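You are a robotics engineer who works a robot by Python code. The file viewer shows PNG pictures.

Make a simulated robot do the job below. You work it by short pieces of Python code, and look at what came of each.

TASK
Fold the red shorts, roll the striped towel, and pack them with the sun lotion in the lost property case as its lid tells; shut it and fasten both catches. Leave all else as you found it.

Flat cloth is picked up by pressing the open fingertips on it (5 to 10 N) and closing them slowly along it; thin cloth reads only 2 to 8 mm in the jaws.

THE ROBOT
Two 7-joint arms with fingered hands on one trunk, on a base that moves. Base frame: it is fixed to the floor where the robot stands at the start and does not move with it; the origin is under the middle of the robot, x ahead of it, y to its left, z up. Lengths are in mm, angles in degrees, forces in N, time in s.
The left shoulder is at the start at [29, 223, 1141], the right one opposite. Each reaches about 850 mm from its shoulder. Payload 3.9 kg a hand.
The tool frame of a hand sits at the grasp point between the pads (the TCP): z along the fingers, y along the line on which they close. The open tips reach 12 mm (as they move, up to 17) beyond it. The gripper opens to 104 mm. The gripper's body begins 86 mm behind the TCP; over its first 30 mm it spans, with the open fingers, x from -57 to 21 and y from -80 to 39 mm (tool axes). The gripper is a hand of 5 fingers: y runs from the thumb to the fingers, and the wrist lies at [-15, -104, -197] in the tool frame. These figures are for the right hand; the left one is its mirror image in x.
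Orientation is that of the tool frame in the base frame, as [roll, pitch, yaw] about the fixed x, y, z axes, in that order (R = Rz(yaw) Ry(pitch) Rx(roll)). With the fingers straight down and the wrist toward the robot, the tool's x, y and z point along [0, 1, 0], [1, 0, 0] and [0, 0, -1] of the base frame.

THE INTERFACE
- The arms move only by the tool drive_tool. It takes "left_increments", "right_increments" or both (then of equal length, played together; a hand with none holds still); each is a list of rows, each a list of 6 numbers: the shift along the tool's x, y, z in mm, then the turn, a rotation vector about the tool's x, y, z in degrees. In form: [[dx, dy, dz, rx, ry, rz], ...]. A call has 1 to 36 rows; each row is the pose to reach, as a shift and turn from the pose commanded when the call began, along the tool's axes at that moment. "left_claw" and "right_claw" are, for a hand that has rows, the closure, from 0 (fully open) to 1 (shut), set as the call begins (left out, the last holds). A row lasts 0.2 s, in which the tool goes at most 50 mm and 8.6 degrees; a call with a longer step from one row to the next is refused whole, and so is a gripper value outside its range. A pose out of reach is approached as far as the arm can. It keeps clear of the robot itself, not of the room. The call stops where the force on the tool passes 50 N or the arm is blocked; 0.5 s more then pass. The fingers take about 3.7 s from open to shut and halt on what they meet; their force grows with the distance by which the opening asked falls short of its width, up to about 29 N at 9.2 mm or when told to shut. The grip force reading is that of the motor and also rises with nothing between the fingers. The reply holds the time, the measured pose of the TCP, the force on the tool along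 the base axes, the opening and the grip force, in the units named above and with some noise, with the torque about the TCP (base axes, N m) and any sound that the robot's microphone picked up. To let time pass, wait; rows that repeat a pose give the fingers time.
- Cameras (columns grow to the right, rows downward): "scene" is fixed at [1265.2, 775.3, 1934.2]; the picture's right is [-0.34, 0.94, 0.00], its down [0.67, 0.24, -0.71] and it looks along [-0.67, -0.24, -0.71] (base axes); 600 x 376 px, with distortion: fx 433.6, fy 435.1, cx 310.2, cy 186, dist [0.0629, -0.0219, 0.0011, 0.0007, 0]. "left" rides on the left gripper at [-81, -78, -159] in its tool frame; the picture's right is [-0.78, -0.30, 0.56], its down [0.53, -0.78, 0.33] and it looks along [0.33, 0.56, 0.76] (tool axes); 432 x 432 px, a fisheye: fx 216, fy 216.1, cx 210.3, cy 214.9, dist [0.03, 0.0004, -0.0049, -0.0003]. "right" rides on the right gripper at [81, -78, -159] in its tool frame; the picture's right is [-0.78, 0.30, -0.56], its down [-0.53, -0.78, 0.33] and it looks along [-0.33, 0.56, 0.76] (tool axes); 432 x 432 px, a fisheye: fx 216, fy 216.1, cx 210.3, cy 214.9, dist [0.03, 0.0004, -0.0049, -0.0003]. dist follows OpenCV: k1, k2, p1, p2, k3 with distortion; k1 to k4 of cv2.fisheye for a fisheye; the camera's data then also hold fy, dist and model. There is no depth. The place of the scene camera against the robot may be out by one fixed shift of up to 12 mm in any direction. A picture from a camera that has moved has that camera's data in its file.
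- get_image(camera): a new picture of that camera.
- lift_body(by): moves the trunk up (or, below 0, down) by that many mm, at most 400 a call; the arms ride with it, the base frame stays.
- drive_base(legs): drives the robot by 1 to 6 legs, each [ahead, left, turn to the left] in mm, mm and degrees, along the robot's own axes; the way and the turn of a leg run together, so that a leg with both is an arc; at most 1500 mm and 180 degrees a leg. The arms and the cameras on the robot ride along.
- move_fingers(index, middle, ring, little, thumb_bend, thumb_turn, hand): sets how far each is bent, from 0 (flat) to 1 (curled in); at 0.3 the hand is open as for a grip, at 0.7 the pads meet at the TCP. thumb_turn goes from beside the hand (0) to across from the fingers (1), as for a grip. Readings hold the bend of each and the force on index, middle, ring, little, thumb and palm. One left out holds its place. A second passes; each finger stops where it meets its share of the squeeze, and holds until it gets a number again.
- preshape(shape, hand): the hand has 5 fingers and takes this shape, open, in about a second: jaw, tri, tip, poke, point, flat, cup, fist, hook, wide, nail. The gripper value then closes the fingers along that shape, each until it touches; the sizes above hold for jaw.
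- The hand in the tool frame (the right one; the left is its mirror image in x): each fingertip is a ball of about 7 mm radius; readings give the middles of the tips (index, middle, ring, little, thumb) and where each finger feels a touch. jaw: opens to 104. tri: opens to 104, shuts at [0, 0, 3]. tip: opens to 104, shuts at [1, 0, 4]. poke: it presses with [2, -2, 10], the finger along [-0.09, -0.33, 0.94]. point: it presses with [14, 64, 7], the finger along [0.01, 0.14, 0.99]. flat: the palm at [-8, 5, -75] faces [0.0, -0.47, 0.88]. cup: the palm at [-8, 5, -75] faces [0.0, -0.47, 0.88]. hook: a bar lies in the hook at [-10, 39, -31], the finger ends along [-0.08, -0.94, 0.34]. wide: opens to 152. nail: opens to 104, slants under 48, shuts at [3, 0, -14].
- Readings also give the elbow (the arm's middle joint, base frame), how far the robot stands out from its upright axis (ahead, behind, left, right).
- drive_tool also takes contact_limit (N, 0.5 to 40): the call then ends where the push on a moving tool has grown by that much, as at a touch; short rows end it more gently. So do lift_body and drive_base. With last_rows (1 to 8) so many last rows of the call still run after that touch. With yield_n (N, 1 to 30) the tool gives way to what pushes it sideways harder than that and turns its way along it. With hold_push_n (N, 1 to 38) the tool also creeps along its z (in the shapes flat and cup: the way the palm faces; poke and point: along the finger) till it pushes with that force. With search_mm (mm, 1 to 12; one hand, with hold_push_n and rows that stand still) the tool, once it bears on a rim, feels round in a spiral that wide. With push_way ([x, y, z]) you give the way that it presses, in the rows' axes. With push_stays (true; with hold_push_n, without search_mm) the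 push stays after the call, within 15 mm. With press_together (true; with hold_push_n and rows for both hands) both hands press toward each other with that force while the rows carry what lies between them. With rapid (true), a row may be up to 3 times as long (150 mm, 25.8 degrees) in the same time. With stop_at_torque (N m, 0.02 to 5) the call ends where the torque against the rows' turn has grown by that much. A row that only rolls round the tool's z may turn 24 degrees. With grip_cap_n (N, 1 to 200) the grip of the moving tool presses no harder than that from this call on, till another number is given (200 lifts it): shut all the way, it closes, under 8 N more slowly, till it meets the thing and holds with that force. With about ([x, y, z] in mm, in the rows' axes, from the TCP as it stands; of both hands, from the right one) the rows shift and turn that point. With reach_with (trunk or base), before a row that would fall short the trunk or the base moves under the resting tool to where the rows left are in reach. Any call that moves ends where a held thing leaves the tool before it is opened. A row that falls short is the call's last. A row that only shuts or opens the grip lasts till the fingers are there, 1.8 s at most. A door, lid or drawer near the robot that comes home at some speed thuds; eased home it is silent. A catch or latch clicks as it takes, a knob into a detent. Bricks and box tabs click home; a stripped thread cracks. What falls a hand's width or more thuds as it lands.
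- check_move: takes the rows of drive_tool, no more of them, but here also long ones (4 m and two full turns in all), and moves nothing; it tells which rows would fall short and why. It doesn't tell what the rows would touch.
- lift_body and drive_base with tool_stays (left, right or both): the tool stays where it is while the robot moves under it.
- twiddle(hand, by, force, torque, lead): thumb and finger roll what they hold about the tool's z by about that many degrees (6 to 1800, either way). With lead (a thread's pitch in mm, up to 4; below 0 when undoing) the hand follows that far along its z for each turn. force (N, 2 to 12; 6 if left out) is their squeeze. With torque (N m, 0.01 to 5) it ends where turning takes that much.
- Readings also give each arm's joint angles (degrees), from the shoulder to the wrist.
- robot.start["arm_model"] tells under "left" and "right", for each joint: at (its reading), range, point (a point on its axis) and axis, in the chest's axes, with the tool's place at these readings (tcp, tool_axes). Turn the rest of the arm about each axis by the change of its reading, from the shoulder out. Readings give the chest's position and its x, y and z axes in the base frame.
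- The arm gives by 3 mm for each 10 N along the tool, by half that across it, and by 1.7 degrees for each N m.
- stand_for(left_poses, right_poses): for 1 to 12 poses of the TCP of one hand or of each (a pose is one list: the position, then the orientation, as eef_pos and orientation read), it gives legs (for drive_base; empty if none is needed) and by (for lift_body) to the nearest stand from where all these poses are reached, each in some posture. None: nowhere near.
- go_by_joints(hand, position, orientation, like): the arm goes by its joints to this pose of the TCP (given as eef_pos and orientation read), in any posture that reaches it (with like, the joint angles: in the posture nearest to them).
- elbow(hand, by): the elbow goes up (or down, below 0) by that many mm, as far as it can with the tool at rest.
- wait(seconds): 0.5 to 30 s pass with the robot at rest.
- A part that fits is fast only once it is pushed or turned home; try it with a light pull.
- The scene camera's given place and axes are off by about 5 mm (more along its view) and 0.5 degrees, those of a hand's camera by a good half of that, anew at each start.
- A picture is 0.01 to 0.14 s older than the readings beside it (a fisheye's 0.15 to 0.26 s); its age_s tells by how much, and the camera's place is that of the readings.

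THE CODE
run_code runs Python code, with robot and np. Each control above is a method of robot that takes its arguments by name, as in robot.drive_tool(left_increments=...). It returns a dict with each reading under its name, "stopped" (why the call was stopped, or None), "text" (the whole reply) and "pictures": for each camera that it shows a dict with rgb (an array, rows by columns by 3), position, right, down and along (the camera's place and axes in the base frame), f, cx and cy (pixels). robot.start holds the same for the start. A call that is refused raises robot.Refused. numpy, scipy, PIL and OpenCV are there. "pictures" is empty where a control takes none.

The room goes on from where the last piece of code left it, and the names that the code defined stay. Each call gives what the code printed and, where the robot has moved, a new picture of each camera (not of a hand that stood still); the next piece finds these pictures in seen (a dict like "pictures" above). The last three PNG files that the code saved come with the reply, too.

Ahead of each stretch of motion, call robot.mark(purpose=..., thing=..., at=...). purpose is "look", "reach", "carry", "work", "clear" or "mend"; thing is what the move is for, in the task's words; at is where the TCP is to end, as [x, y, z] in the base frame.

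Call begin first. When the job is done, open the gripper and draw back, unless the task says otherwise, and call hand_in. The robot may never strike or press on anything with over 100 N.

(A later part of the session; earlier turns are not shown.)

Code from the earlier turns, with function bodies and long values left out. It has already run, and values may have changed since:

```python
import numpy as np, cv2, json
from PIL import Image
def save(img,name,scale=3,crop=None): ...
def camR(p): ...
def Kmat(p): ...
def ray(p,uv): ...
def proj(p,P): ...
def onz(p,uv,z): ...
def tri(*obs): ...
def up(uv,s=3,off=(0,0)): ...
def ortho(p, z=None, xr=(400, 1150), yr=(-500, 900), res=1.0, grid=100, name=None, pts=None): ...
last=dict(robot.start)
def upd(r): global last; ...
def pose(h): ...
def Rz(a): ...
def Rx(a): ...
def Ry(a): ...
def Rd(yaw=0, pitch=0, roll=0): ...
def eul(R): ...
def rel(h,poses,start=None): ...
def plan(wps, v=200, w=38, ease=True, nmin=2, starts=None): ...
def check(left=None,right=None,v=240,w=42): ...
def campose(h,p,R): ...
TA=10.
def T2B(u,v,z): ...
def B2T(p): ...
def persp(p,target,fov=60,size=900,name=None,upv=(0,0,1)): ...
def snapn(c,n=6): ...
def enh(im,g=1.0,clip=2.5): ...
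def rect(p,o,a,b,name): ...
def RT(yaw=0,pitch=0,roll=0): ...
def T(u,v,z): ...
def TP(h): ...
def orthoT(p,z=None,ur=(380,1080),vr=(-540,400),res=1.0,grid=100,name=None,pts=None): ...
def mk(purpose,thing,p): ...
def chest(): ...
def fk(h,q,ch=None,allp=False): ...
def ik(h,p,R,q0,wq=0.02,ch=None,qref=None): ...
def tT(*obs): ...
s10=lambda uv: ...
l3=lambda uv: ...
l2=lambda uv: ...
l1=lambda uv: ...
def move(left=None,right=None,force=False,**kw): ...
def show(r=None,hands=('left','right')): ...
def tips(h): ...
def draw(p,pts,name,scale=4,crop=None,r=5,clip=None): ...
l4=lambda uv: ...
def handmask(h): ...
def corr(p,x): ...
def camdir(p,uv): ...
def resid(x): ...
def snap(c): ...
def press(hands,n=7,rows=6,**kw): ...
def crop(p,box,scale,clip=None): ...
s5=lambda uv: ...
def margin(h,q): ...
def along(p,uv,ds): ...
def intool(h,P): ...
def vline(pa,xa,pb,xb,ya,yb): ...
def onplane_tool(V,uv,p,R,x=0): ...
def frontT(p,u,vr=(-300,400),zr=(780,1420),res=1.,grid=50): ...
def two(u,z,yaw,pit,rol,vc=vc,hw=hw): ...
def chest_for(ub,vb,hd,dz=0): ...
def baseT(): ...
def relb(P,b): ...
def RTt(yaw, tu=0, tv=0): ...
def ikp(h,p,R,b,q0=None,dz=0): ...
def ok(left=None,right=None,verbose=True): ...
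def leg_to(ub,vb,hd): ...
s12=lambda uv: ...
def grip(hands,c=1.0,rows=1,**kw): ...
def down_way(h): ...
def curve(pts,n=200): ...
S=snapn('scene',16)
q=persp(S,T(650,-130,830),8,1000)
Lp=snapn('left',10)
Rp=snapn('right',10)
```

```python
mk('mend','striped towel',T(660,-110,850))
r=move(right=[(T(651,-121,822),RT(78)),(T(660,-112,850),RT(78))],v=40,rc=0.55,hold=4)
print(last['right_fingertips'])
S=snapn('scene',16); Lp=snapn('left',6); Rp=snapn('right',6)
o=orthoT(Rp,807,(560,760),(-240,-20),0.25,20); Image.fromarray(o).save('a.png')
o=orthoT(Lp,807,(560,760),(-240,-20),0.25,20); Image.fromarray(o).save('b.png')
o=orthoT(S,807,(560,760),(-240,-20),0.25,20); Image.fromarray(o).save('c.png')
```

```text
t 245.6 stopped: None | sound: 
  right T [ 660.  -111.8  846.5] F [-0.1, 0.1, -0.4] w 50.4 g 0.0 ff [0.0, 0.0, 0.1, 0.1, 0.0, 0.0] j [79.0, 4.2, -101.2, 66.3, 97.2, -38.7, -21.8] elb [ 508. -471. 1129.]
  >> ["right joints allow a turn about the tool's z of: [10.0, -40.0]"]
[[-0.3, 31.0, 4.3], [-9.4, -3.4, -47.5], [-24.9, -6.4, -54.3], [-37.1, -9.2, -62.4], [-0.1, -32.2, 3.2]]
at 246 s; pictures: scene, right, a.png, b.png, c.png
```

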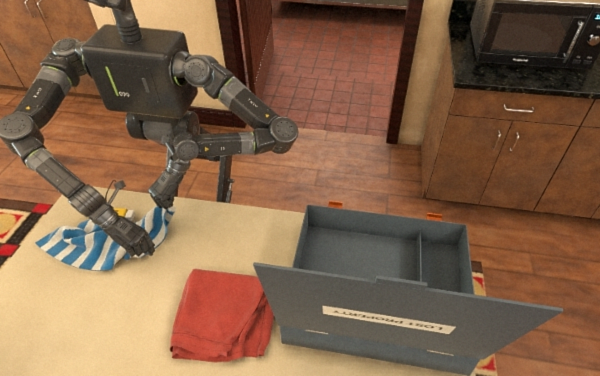

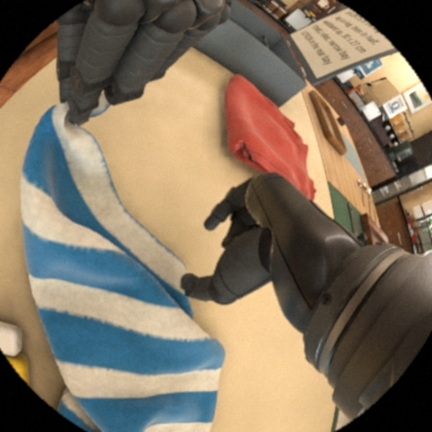

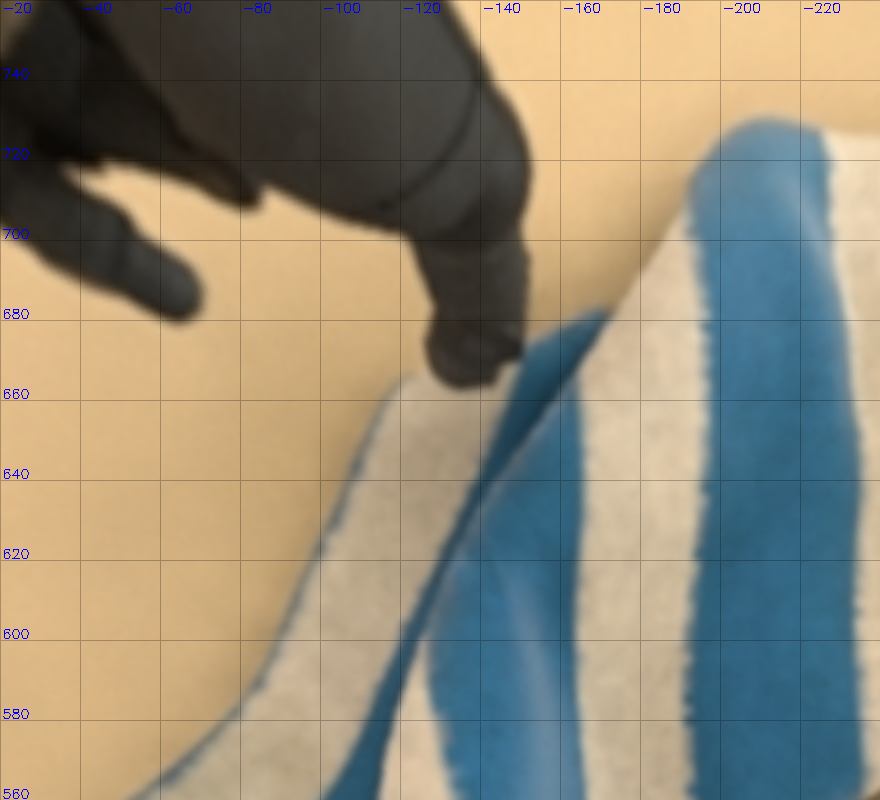

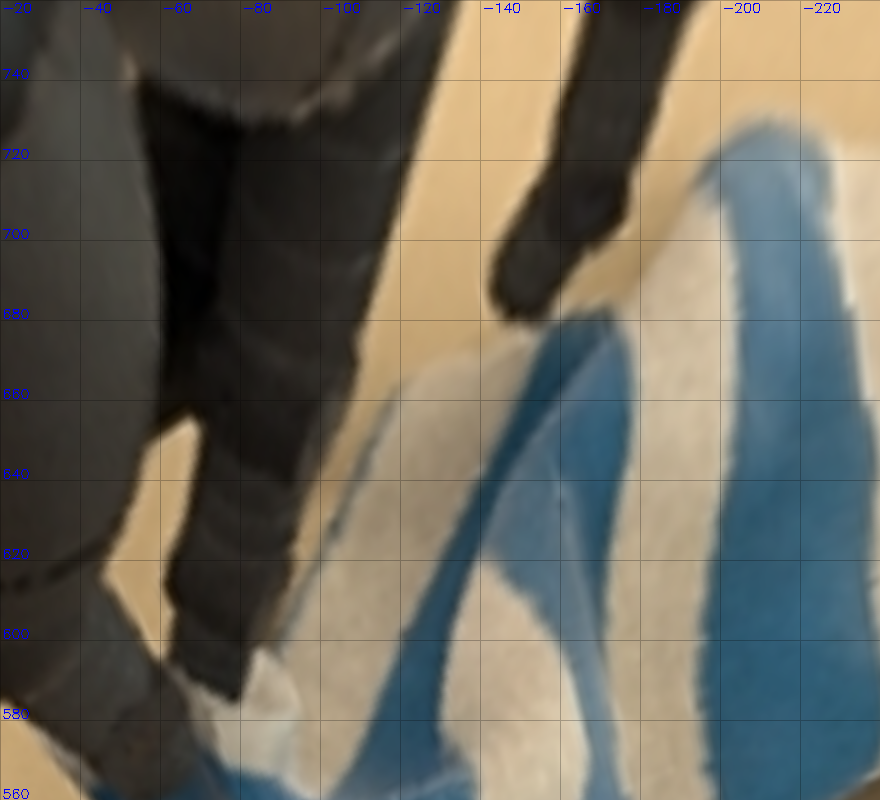

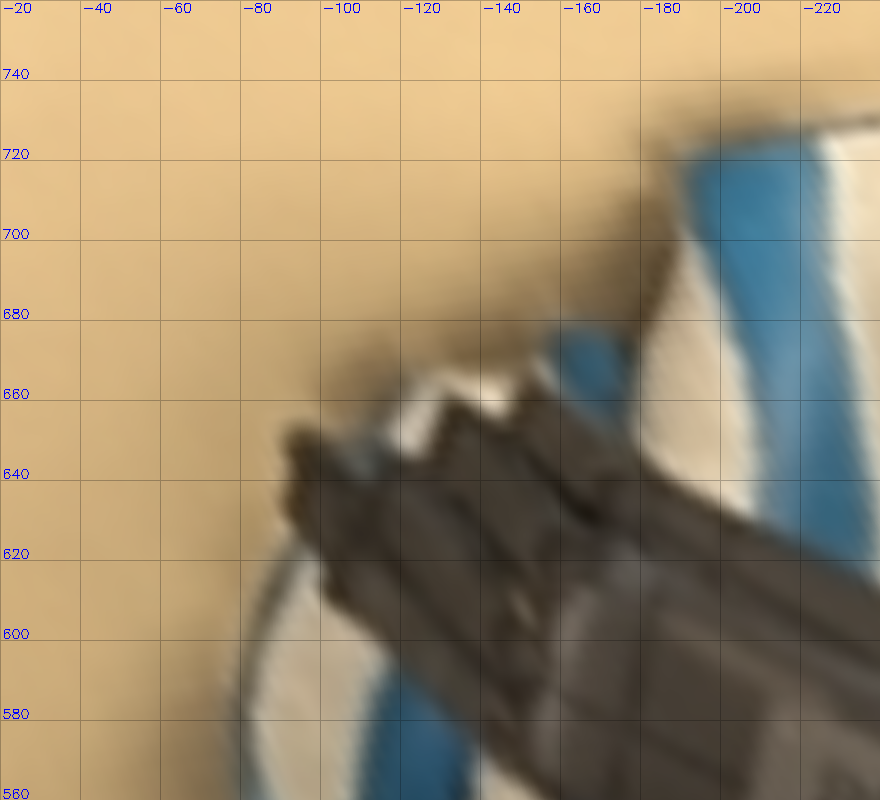

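```python
S=snapn('scene',24); Lp=snapn('left',12); Rp=snapn('right',12)
qa=persp(Rp,T(660,-160,810),40,1000); qb=persp(Lp,T(660,-160,810),26,1000)
Image.fromarray(enh(qa['rgb'],clip=2.0)).save('a.png'); Image.fromarray(enh(qb['rgb'],clip=2.0)).save('b.png')
save(enh(Lp['rgb'],clip=2),'c.png',5,(180,40,380,260))
```

```text
at 246 s; pictures: a.png, b.png, c.png
```

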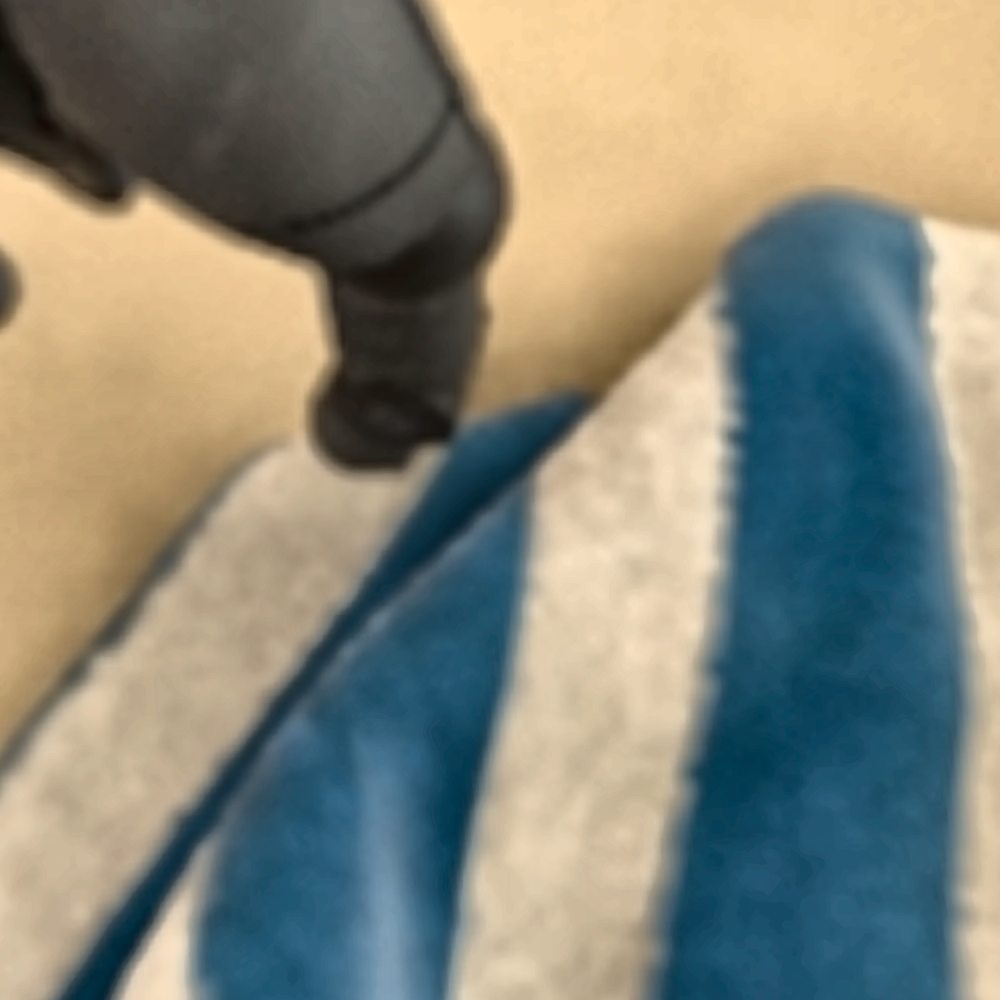

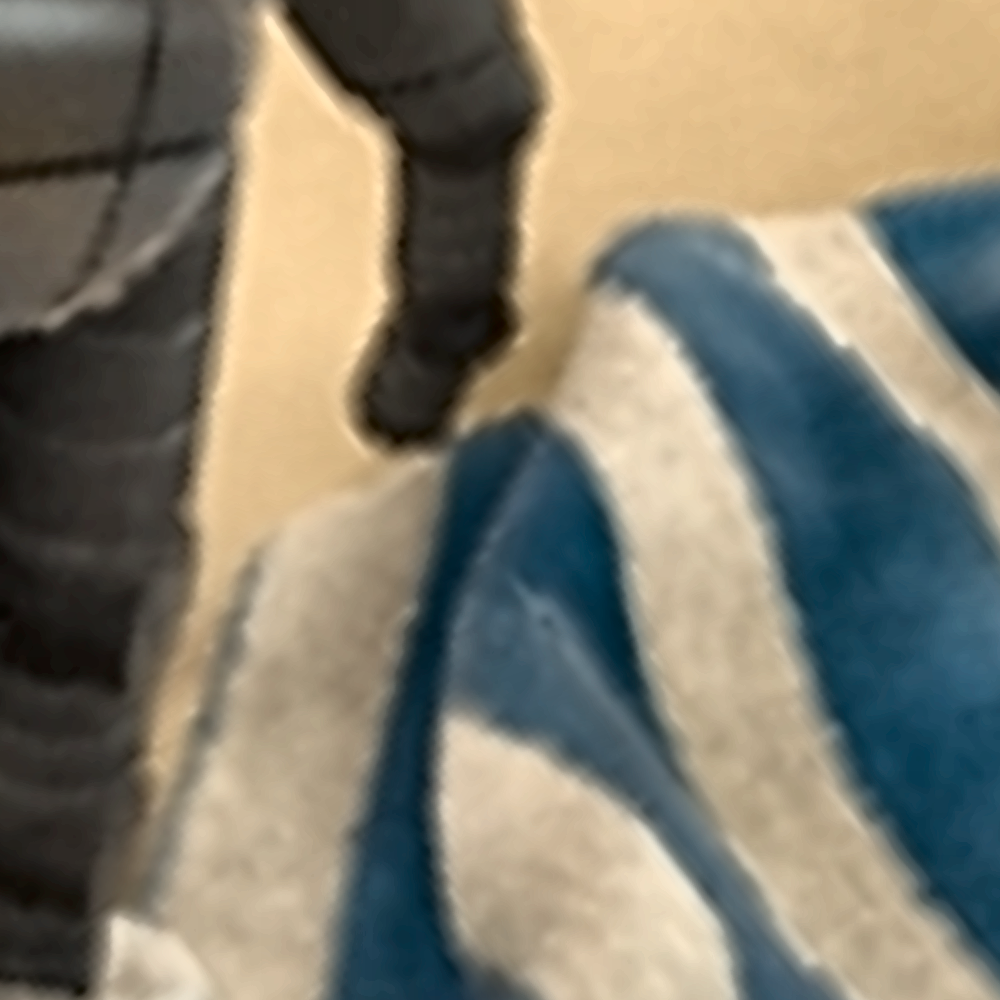

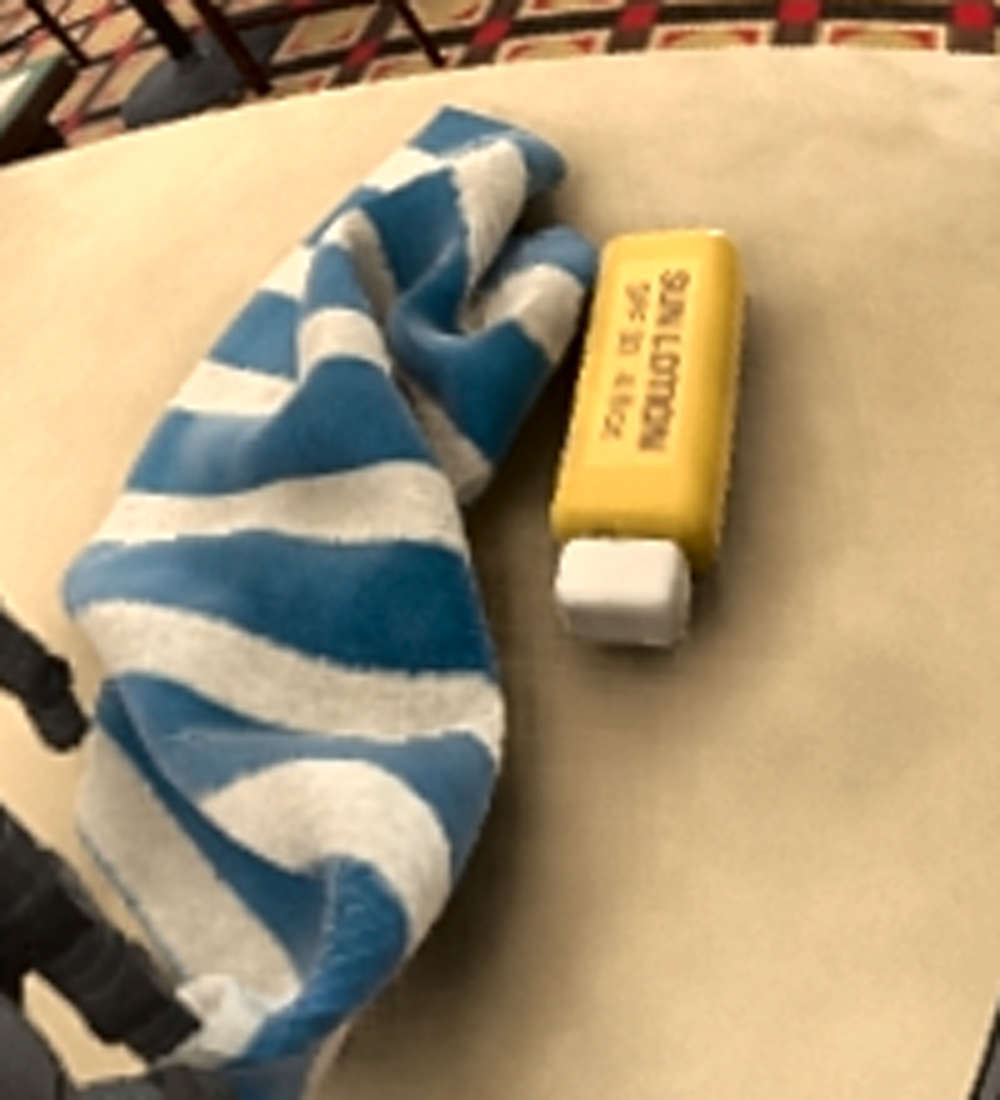

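```python
Lw=[(T(530,-75,935),RT(-36)),(T(570,-100,1040),RT(-25,8)),(T(640,-135,1220),RT(-12,22)),(T(690,-160,1375),RT(-5,35))]
Rw=[(T(700,-175,900),RT(70)),(T(760,-320,960),RTt(45,0,8)),(T(745,-420,1030),RTt(20,0,25)),(T(720,-430,1080),RTt(5,0,40))]
print(ok(left=Lw,right=Rw))
for p in (25,35,45): 
    print(p,ok(left=Lw[:3]+[(T(690,-160,1375),RT(-5,p))],right=Rw))
```

```text
14 rows: every row is in reach
True
14 rows: every row is in reach
25 True
14 rows: every row is in reach
35 True
14 rows: every row is in reach
45 True
at 246 s; pictures: scene
```

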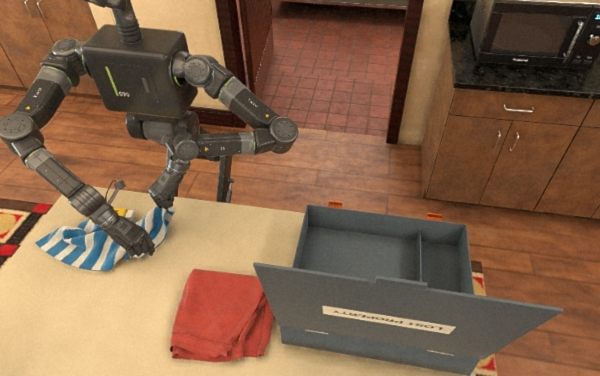

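```python
Lw=[(T(545,-75,935),RT(-36)),(T(635,-105,1040),RT(-25,8)),(T(700,-145,1220),RT(-12,18)),(T(700,-160,1370),RT(-5,28))]
mk('mend','striped towel',Lw[-1][0])
r=move(left=Lw,right=Rw,v=190,w=35)
S=snapn('scene',10); Lp=snapn('left',3); Rp=snapn('right',3)
q=persp(S,T(700,-200,1080),36,1000); Image.fromarray(enh(q['rgb'],clip=2.0)).save('a.png')
save(Lp['rgb'],'b.png',2.4); save(Rp['rgb'],'c.png',2.4)
```

```text
t 250.7 stopped: None | sound: 
  left T [ 697.6 -160.7 1371. ] F [-0.5, -0.4, -1.0] w 0.0 g 29.1 ff [0.1, 0.0, 0.0, 0.0, 0.0, 0.0] j [99.6, 17.4, -41.0, 96.7, 38.5, -106.7, 43.1] elb [ 501.   65. 1263.]
  right T [ 720.  -429.3 1079.6] F [-0.2, -0.2, 0.3] w 50.4 g 0.0 ff [0.0, 0.1, 0.0, 0.1, 0.0, 0.1] j [100.7, 60.5, -100.1, 98.7, 102.3, -33.0, 41.8] elb [ 364. -741. 1228.]
  >> ["left joints allow a turn about the tool's z of: [120.0, -120.0]", "right joints allow a turn about the tool's z of: [150.0, -120.0]"]
at 257 s; pictures: scene, right, left, a.png, b.png, c.png
```

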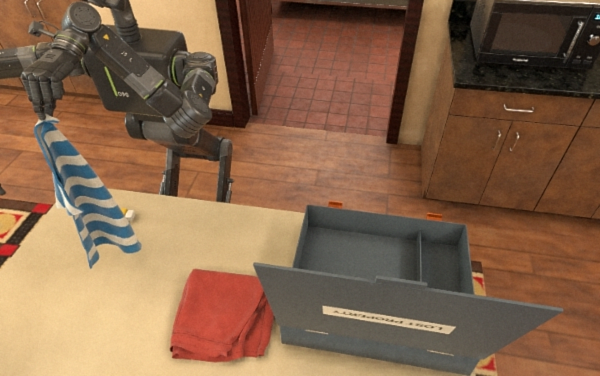

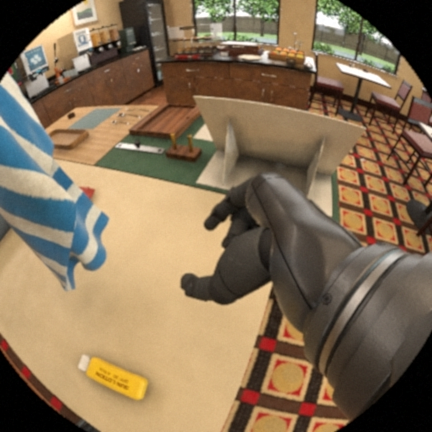

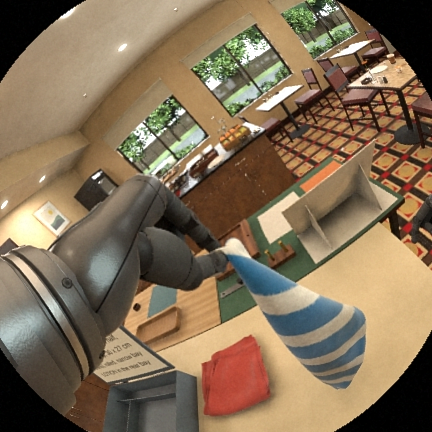

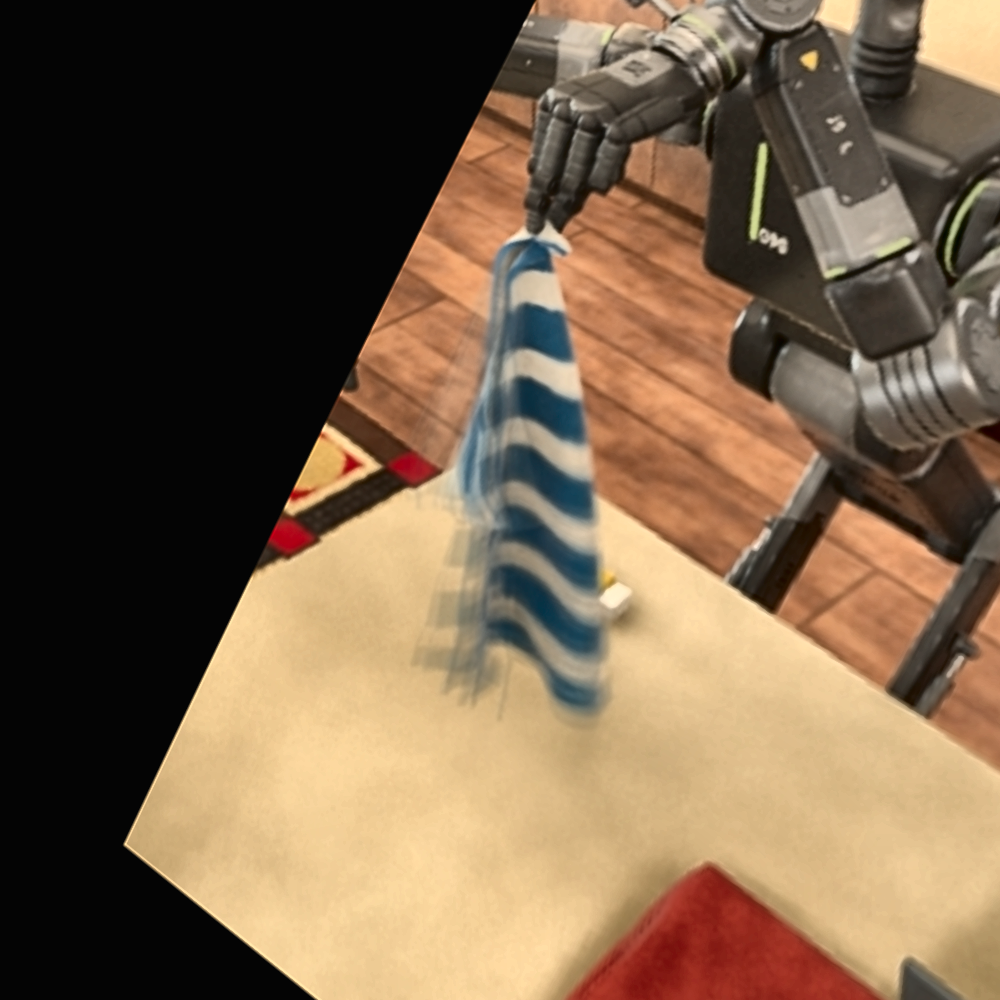

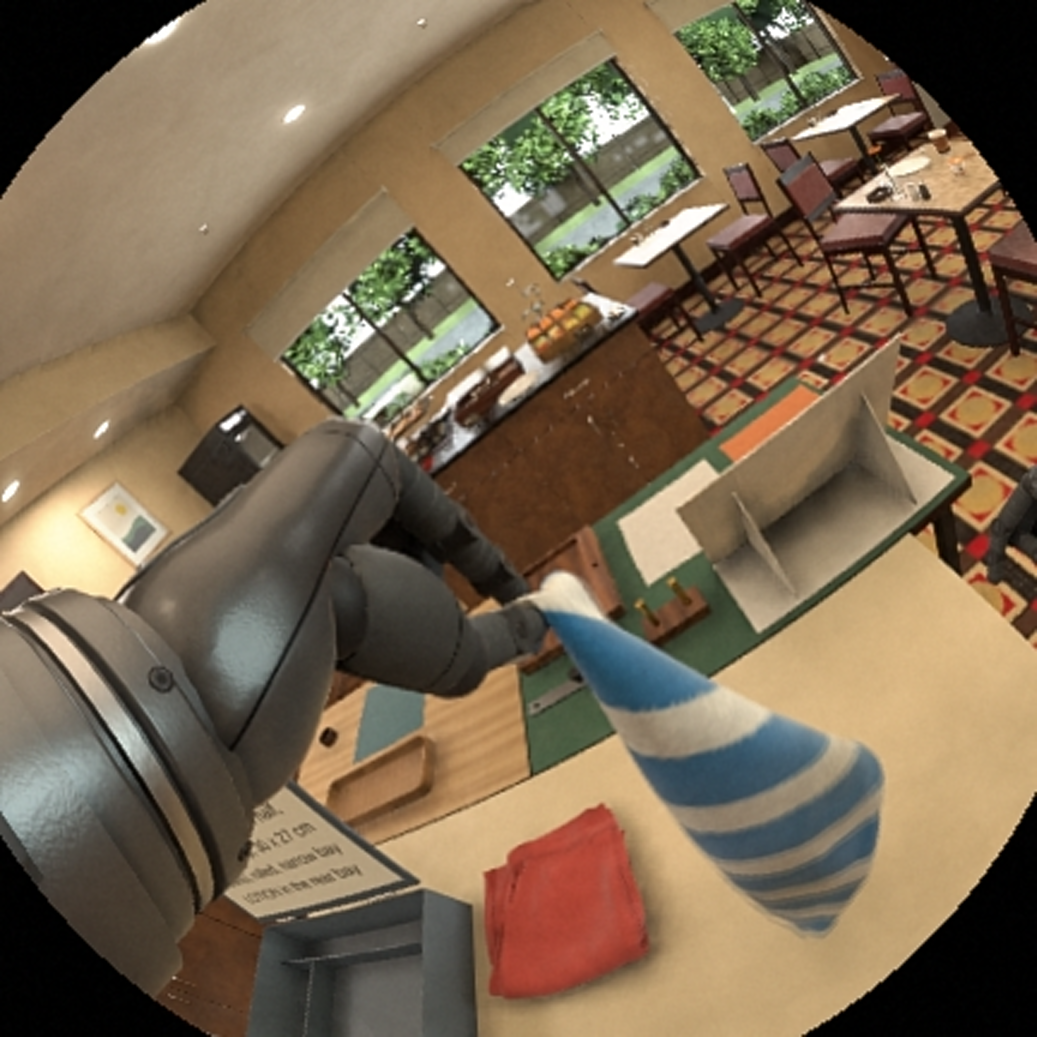

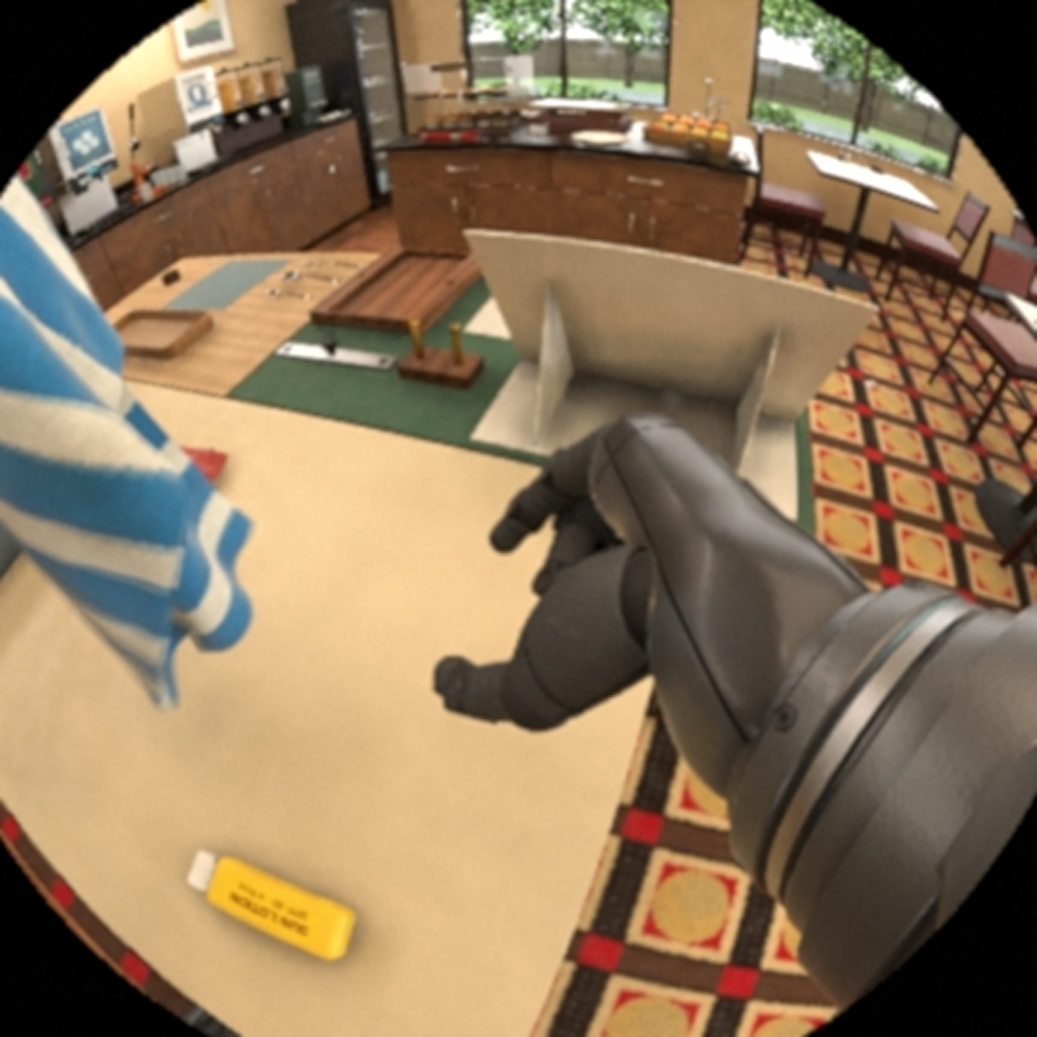

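```python
ims=[];ps=[]
for i in range(4):
    s=snap('scene'); ps.append(s); ims.append(enh(persp(s,T(700,-180,1090),27,900)['rgb'][:,250:650],clip=2.0))
Image.fromarray(np.hstack(ims)).save('a.png')
Rp=snap('right'); Image.fromarray(enh(persp(Rp,T(700,-190,1020),80,1000)['rgb'],clip=1.5)).save('b.png')
```

```text
at 264 s; pictures: a.png, b.png
```

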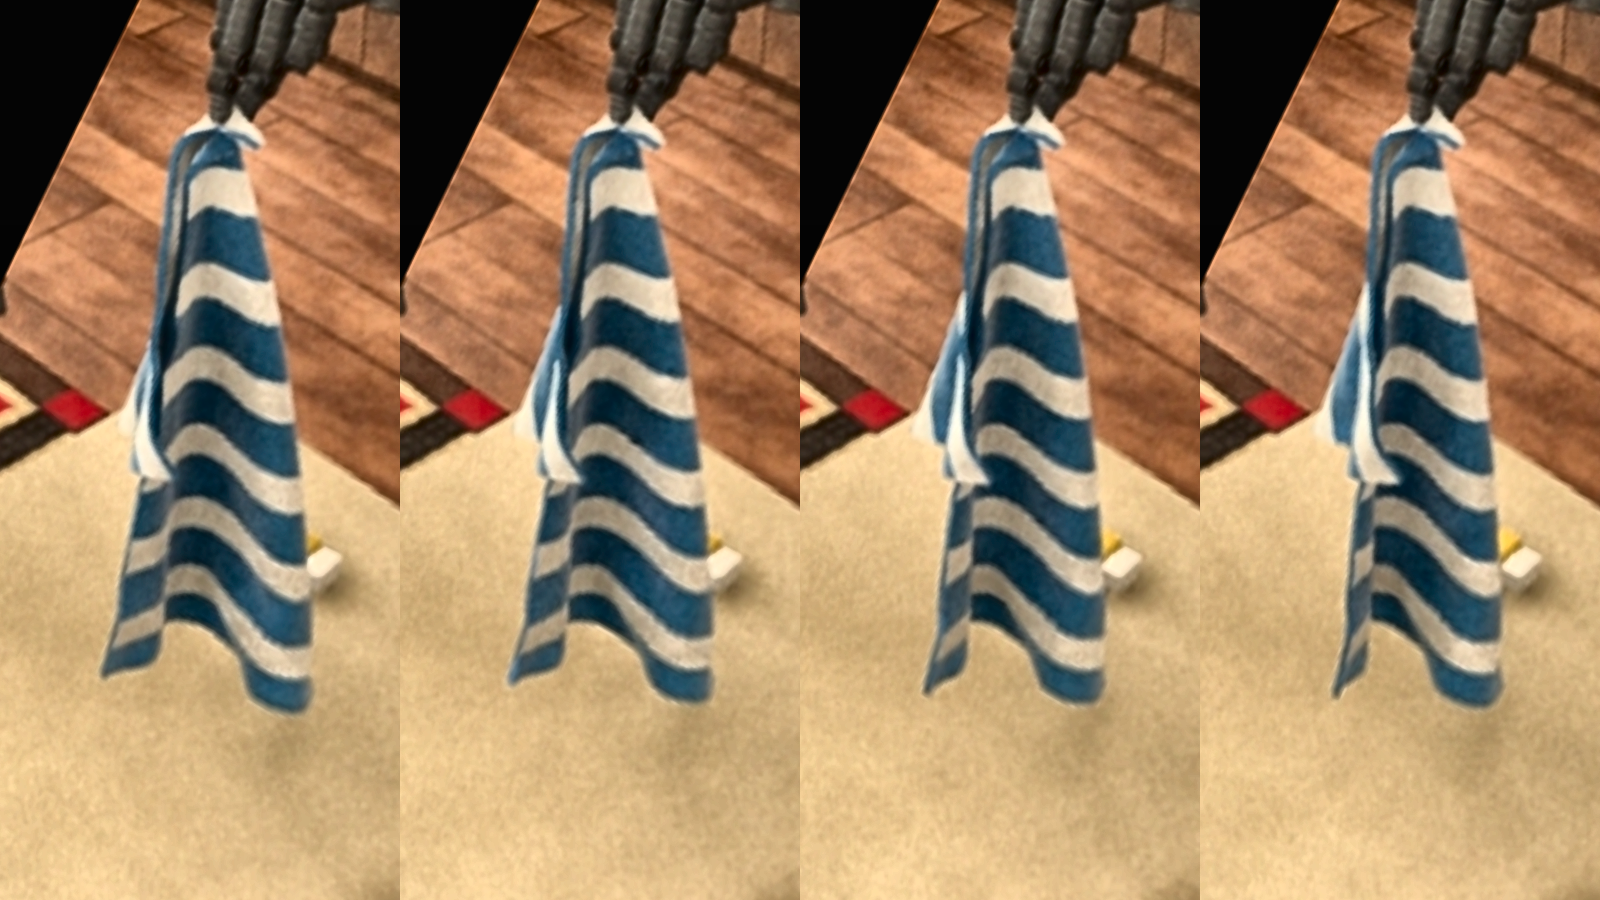

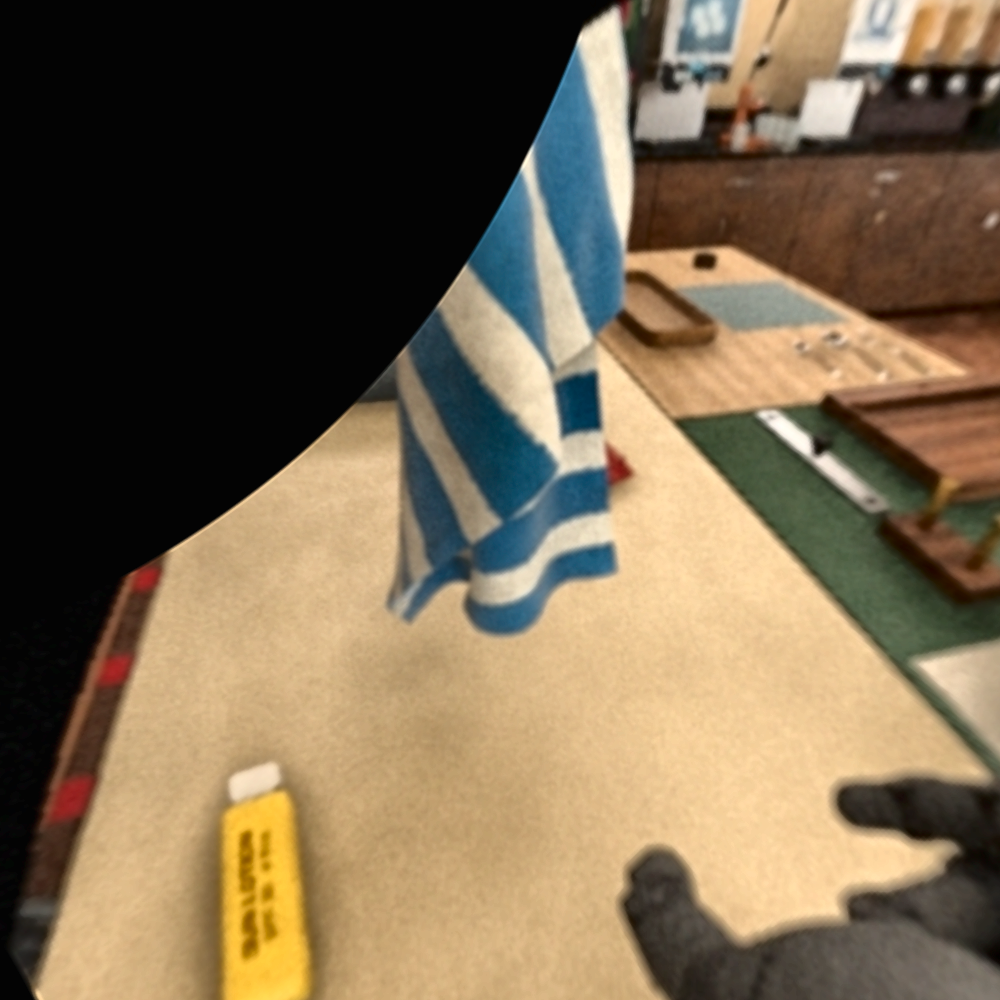

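```python
s=snap('scene'); Rp=snap('right')
qs=persp(s,T(720,-190,1080),20,1100); qr=persp(Rp,T(720,-190,1040),70,1100)
Image.fromarray(enh(qs['rgb'],clip=2.0)).save('a.png'); Image.fromarray(enh(qr['rgb'],clip=1.5)).save('b.png')
```

```text
at 264 s; pictures: a.png, b.png
```

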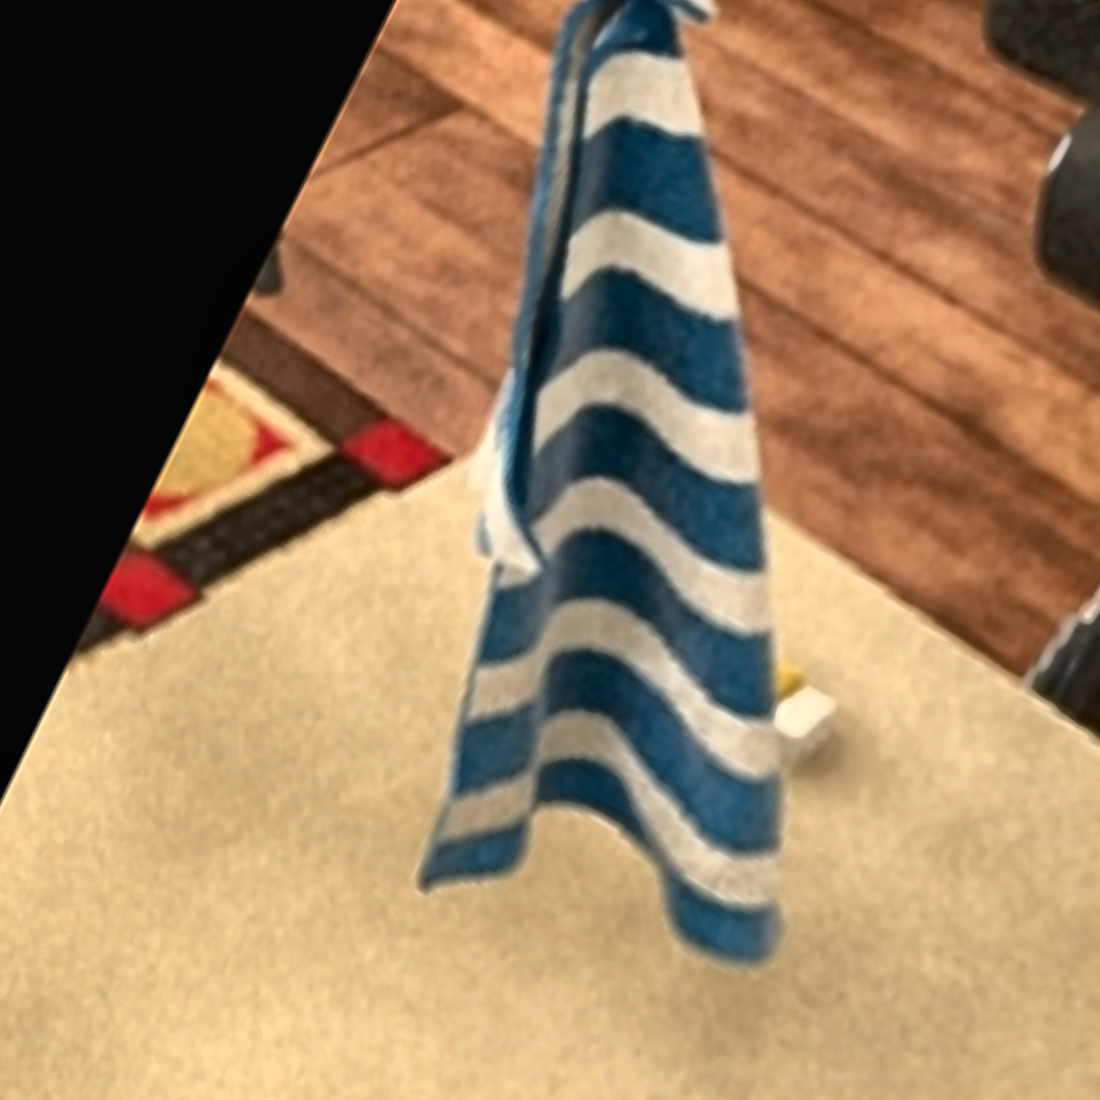

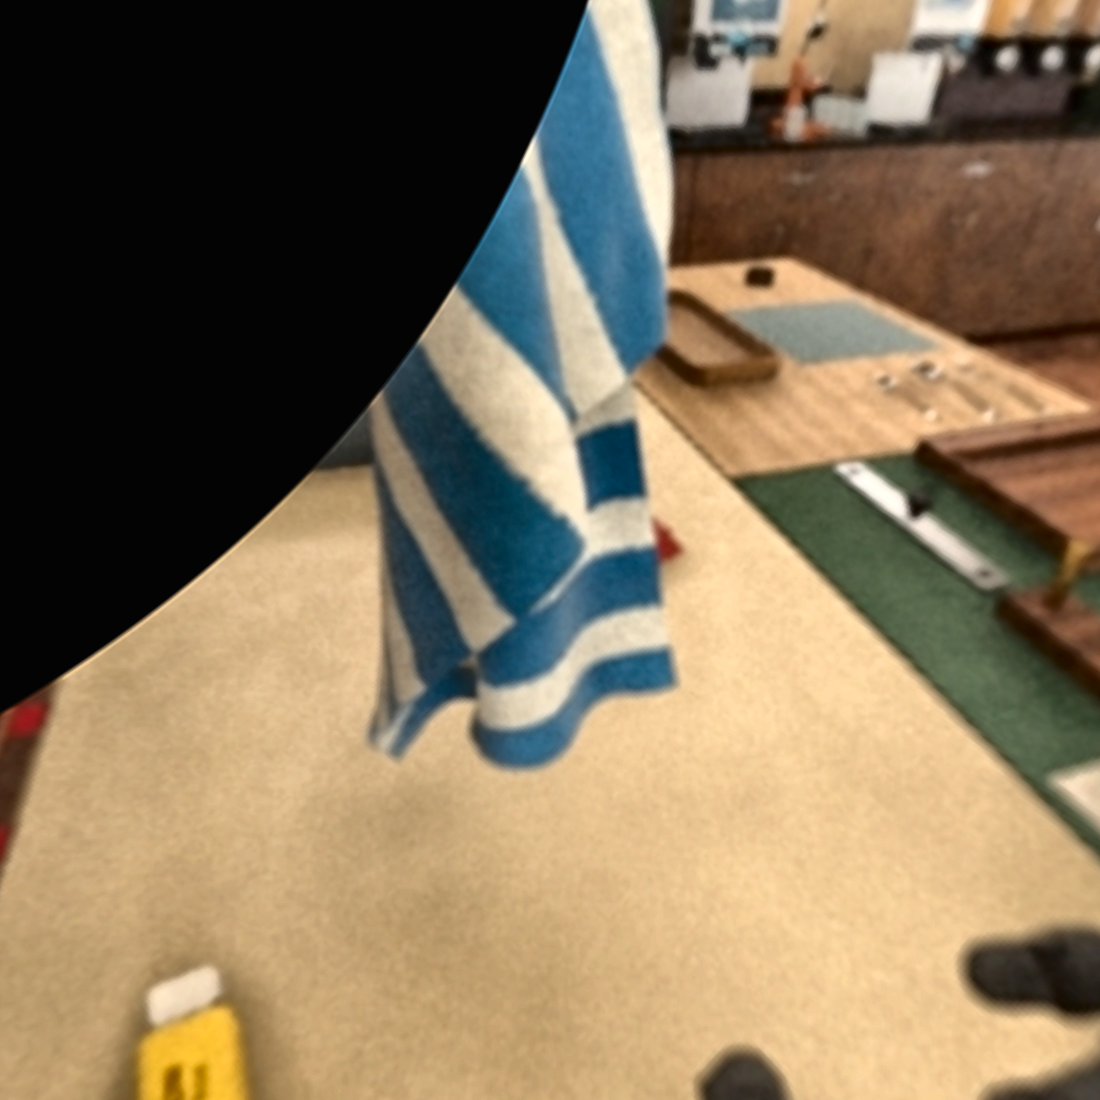

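```python
print('C4?',tT((qs,(422,887)),(qr,(677,684))))
print('C3?',tT((qs,(770,950)),(qr,(398,757))))
ph=pose('left')[0]
for name,uv in (('tip',(540,572)),('w1b1',(497,560)),('blue',(480,548)),('w3',(472,480))):
    for z in (1160,1140,1120,1100,1080,1060):
        P=onz(qs,uv,z); print(name,B2T(P).round(),'dist',round(np.linalg.norm(P-ph)),'in right',proj(qr,P).round())
```

```text
C4? (array([ 796.7, -187.9,  930.4]), [0.1, 0.1])
C3? (array([ 641.6, -116.1,  837.3]), [4.9, 4.9])
tip [ 793. -114. 1160.] dist 236 in right [650. 233.]
tip [ 778. -131. 1140.] dist 246 in right [631. 288.]
tip [ 763. -148. 1120.] dist 260 in right [612. 344.]
tip [ 748. -165. 1100.] dist 276 in right [592. 402.]
tip [ 732. -182. 1080.] dist 294 in right [571. 462.]
tip [ 717. -199. 1060.] dist 314 in right [550. 524.]
w1b1 [ 800. -130. 1160.] dist 237 in right [678. 240.]
w1b1 [ 785. -147. 1140.] dist 248 in right [660. 296.]
w1b1 [ 771. -165. 1120.] dist 261 in right [641. 355.]
w1b1 [ 756. -182. 1100.] dist 278 in right [622. 415.]
w1b1 [ 741. -200. 1080.] dist 297 in right [601. 478.]
w1b1 [ 726. -217. 1060.] dist 317 in right [581. 543.]
blue [ 801. -139. 1160.] dist 236 in right [687. 245.]
blue [ 786. -157. 1140.] dist 247 in right [669. 303.]
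blue [ 771. -175. 1120.] dist 262 in right [650. 363.]
blue [ 756. -192. 1100.] dist 279 in right [631. 425.]
blue [ 741. -210. 1080.] dist 298 in right [610. 490.]
blue [ 726. -228. 1060.] dist 319 in right [589. 557.]
w3 [ 777. -172. 1160.] dist 226 in right [667. 267.]
w3 [ 761. -191. 1140.] dist 241 in right [646. 332.]
w3 [ 746. -209. 1120.] dist 260 in right [624. 400.]
w3 [ 730. -228. 1100.] dist 281 in right [601. 471.]
w3 [ 714. -246. 1080.] dist 304 in right [577. 545.]
w3 [ 699. -265. 1060.] dist 328 in right [552. 623.]
at 264 s; pictures: none, as the robot has not moved
```

```python
b=baseT(); qL=last['left_joint angles']; qR=last['right_joint angles']
def Raz(az,down,roll=0):
    # fingers toward azimuth az (table), 'down' degrees below horizontal, closing direction horizontal (index to the right of the fingers)
    z=np.array([np.cos(np.radians(az))*np.cos(np.radians(down)),np.sin(np.radians(az))*np.cos(np.radians(down)),-np.sin(np.radians(down))])
    y=np.array([np.sin(np.radians(az)),-np.cos(np.radians(az)),0]); x=np.cross(y,z)
    return Rz(TA)@np.array([x,y,z]).T@Rz(roll)
for dz in (0,70):
  print('dz',dz)
  for psi in (60,90,120,-90,-120,-150):
    for pit in (28,10):
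        q=qL
        ch=chest_for(*b,dz)
        for s in np.linspace(0,1,7)[1:]:
            q,e1,e2=ik('left',T(698-60*s,-161,1360),RT(-5+psi*s,28+(pit-28)*s),q,ch=ch)
        print(psi,pit,q,e1,e2)
```

```text
dz 0
60 28 [ 149.3   -0.4 -114.9   76.6   89.7 -114.   103.8] 0.0 0.0
60 10 [ 146.4    3.4 -110.7   67.2   98.7 -114.    98.9] 0.0 0.0
90 28 [ 153.7  -20.  -146.    56.7  118.  -114.   106.1] 6.6 6.5
90 10 [ 153.   -15.  -146.    50.5  129.8 -114.   106.2] 5.3 4.1
120 28 [ 155.4  -16.2 -146.    61.9  127.  -114.   127.7] 32.1 28.8
120 10 [ 154.5  -11.4 -146.    56.2  138.8 -114.   134.4] 26.9 20.3
-90 28 [  92.3   12.5  -12.9   63.3   99.  -108.6  -29.9] 0.0 0.0
-90 10 [ 104.4   13.1  -30.2   53.7  100.4 -114.   -34.1] 0.0 0.0
-120 28 [ 115.9   15.   -81.2   29.8  163.  -114.   -70.1] 5.9 2.8
-120 10 [ 126.2   12.5  -99.6   31.9  163.  -114.   -77.4] 7.7 3.8
-150 28 [ 112.7   17.8  -76.3   41.7  163.  -114.   -79.4] 40.4 21.5
-150 10 [ 128.3   15.1 -101.7   43.1  163.  -114.   -98.3] 33.0 18.4
dz 70
60 28 [ 143.6    1.5 -114.1   87.    88.6 -114.   115.9] 0.0 0.0
60 10 [ 139.1    8.  -106.1   80.4   94.6 -114.   111.2] 0.0 0.0
90 28 [ 148.7  -21.  -146.    61.9  120.8 -114.   115.9] 2.2 2.1
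90 10 [ 147.4  -12.  -139.3   58.7  126.2 -114.   117.9] 0.0 0.0
120 28 [ 149.6  -16.4 -146.    65.   131.4 -114.   137. ] 26.8 23.1
120 10 [ 148.6  -12.  -146.    59.2  141.  -114.   140.9] 17.9 13.4
-90 28 [  81.1   17.   -16.3   74.7  102.4 -103.5  -31.2] 0.0 0.0
-90 10 [  90.7   14.2  -24.1   68.7   95.8 -113.6  -31.3] 0.0 0.0
-120 28 [ 101.2   16.8  -56.3   40.8  141.  -114.   -65.9] 0.0 0.0
-120 10 [ 111.    16.2  -71.5   43.1  138.6 -114.   -70.4] 0.0 0.0
-150 28 [ 110.2   19.   -85.    46.2  163.  -114.   -88.1] 30.7 17.0
-150 10 [ 124.3   14.5 -107.3   46.5  163.  -114.  -103.9] 20.7 11.8
at 264 s; pictures: none, as the robot has not moved
```

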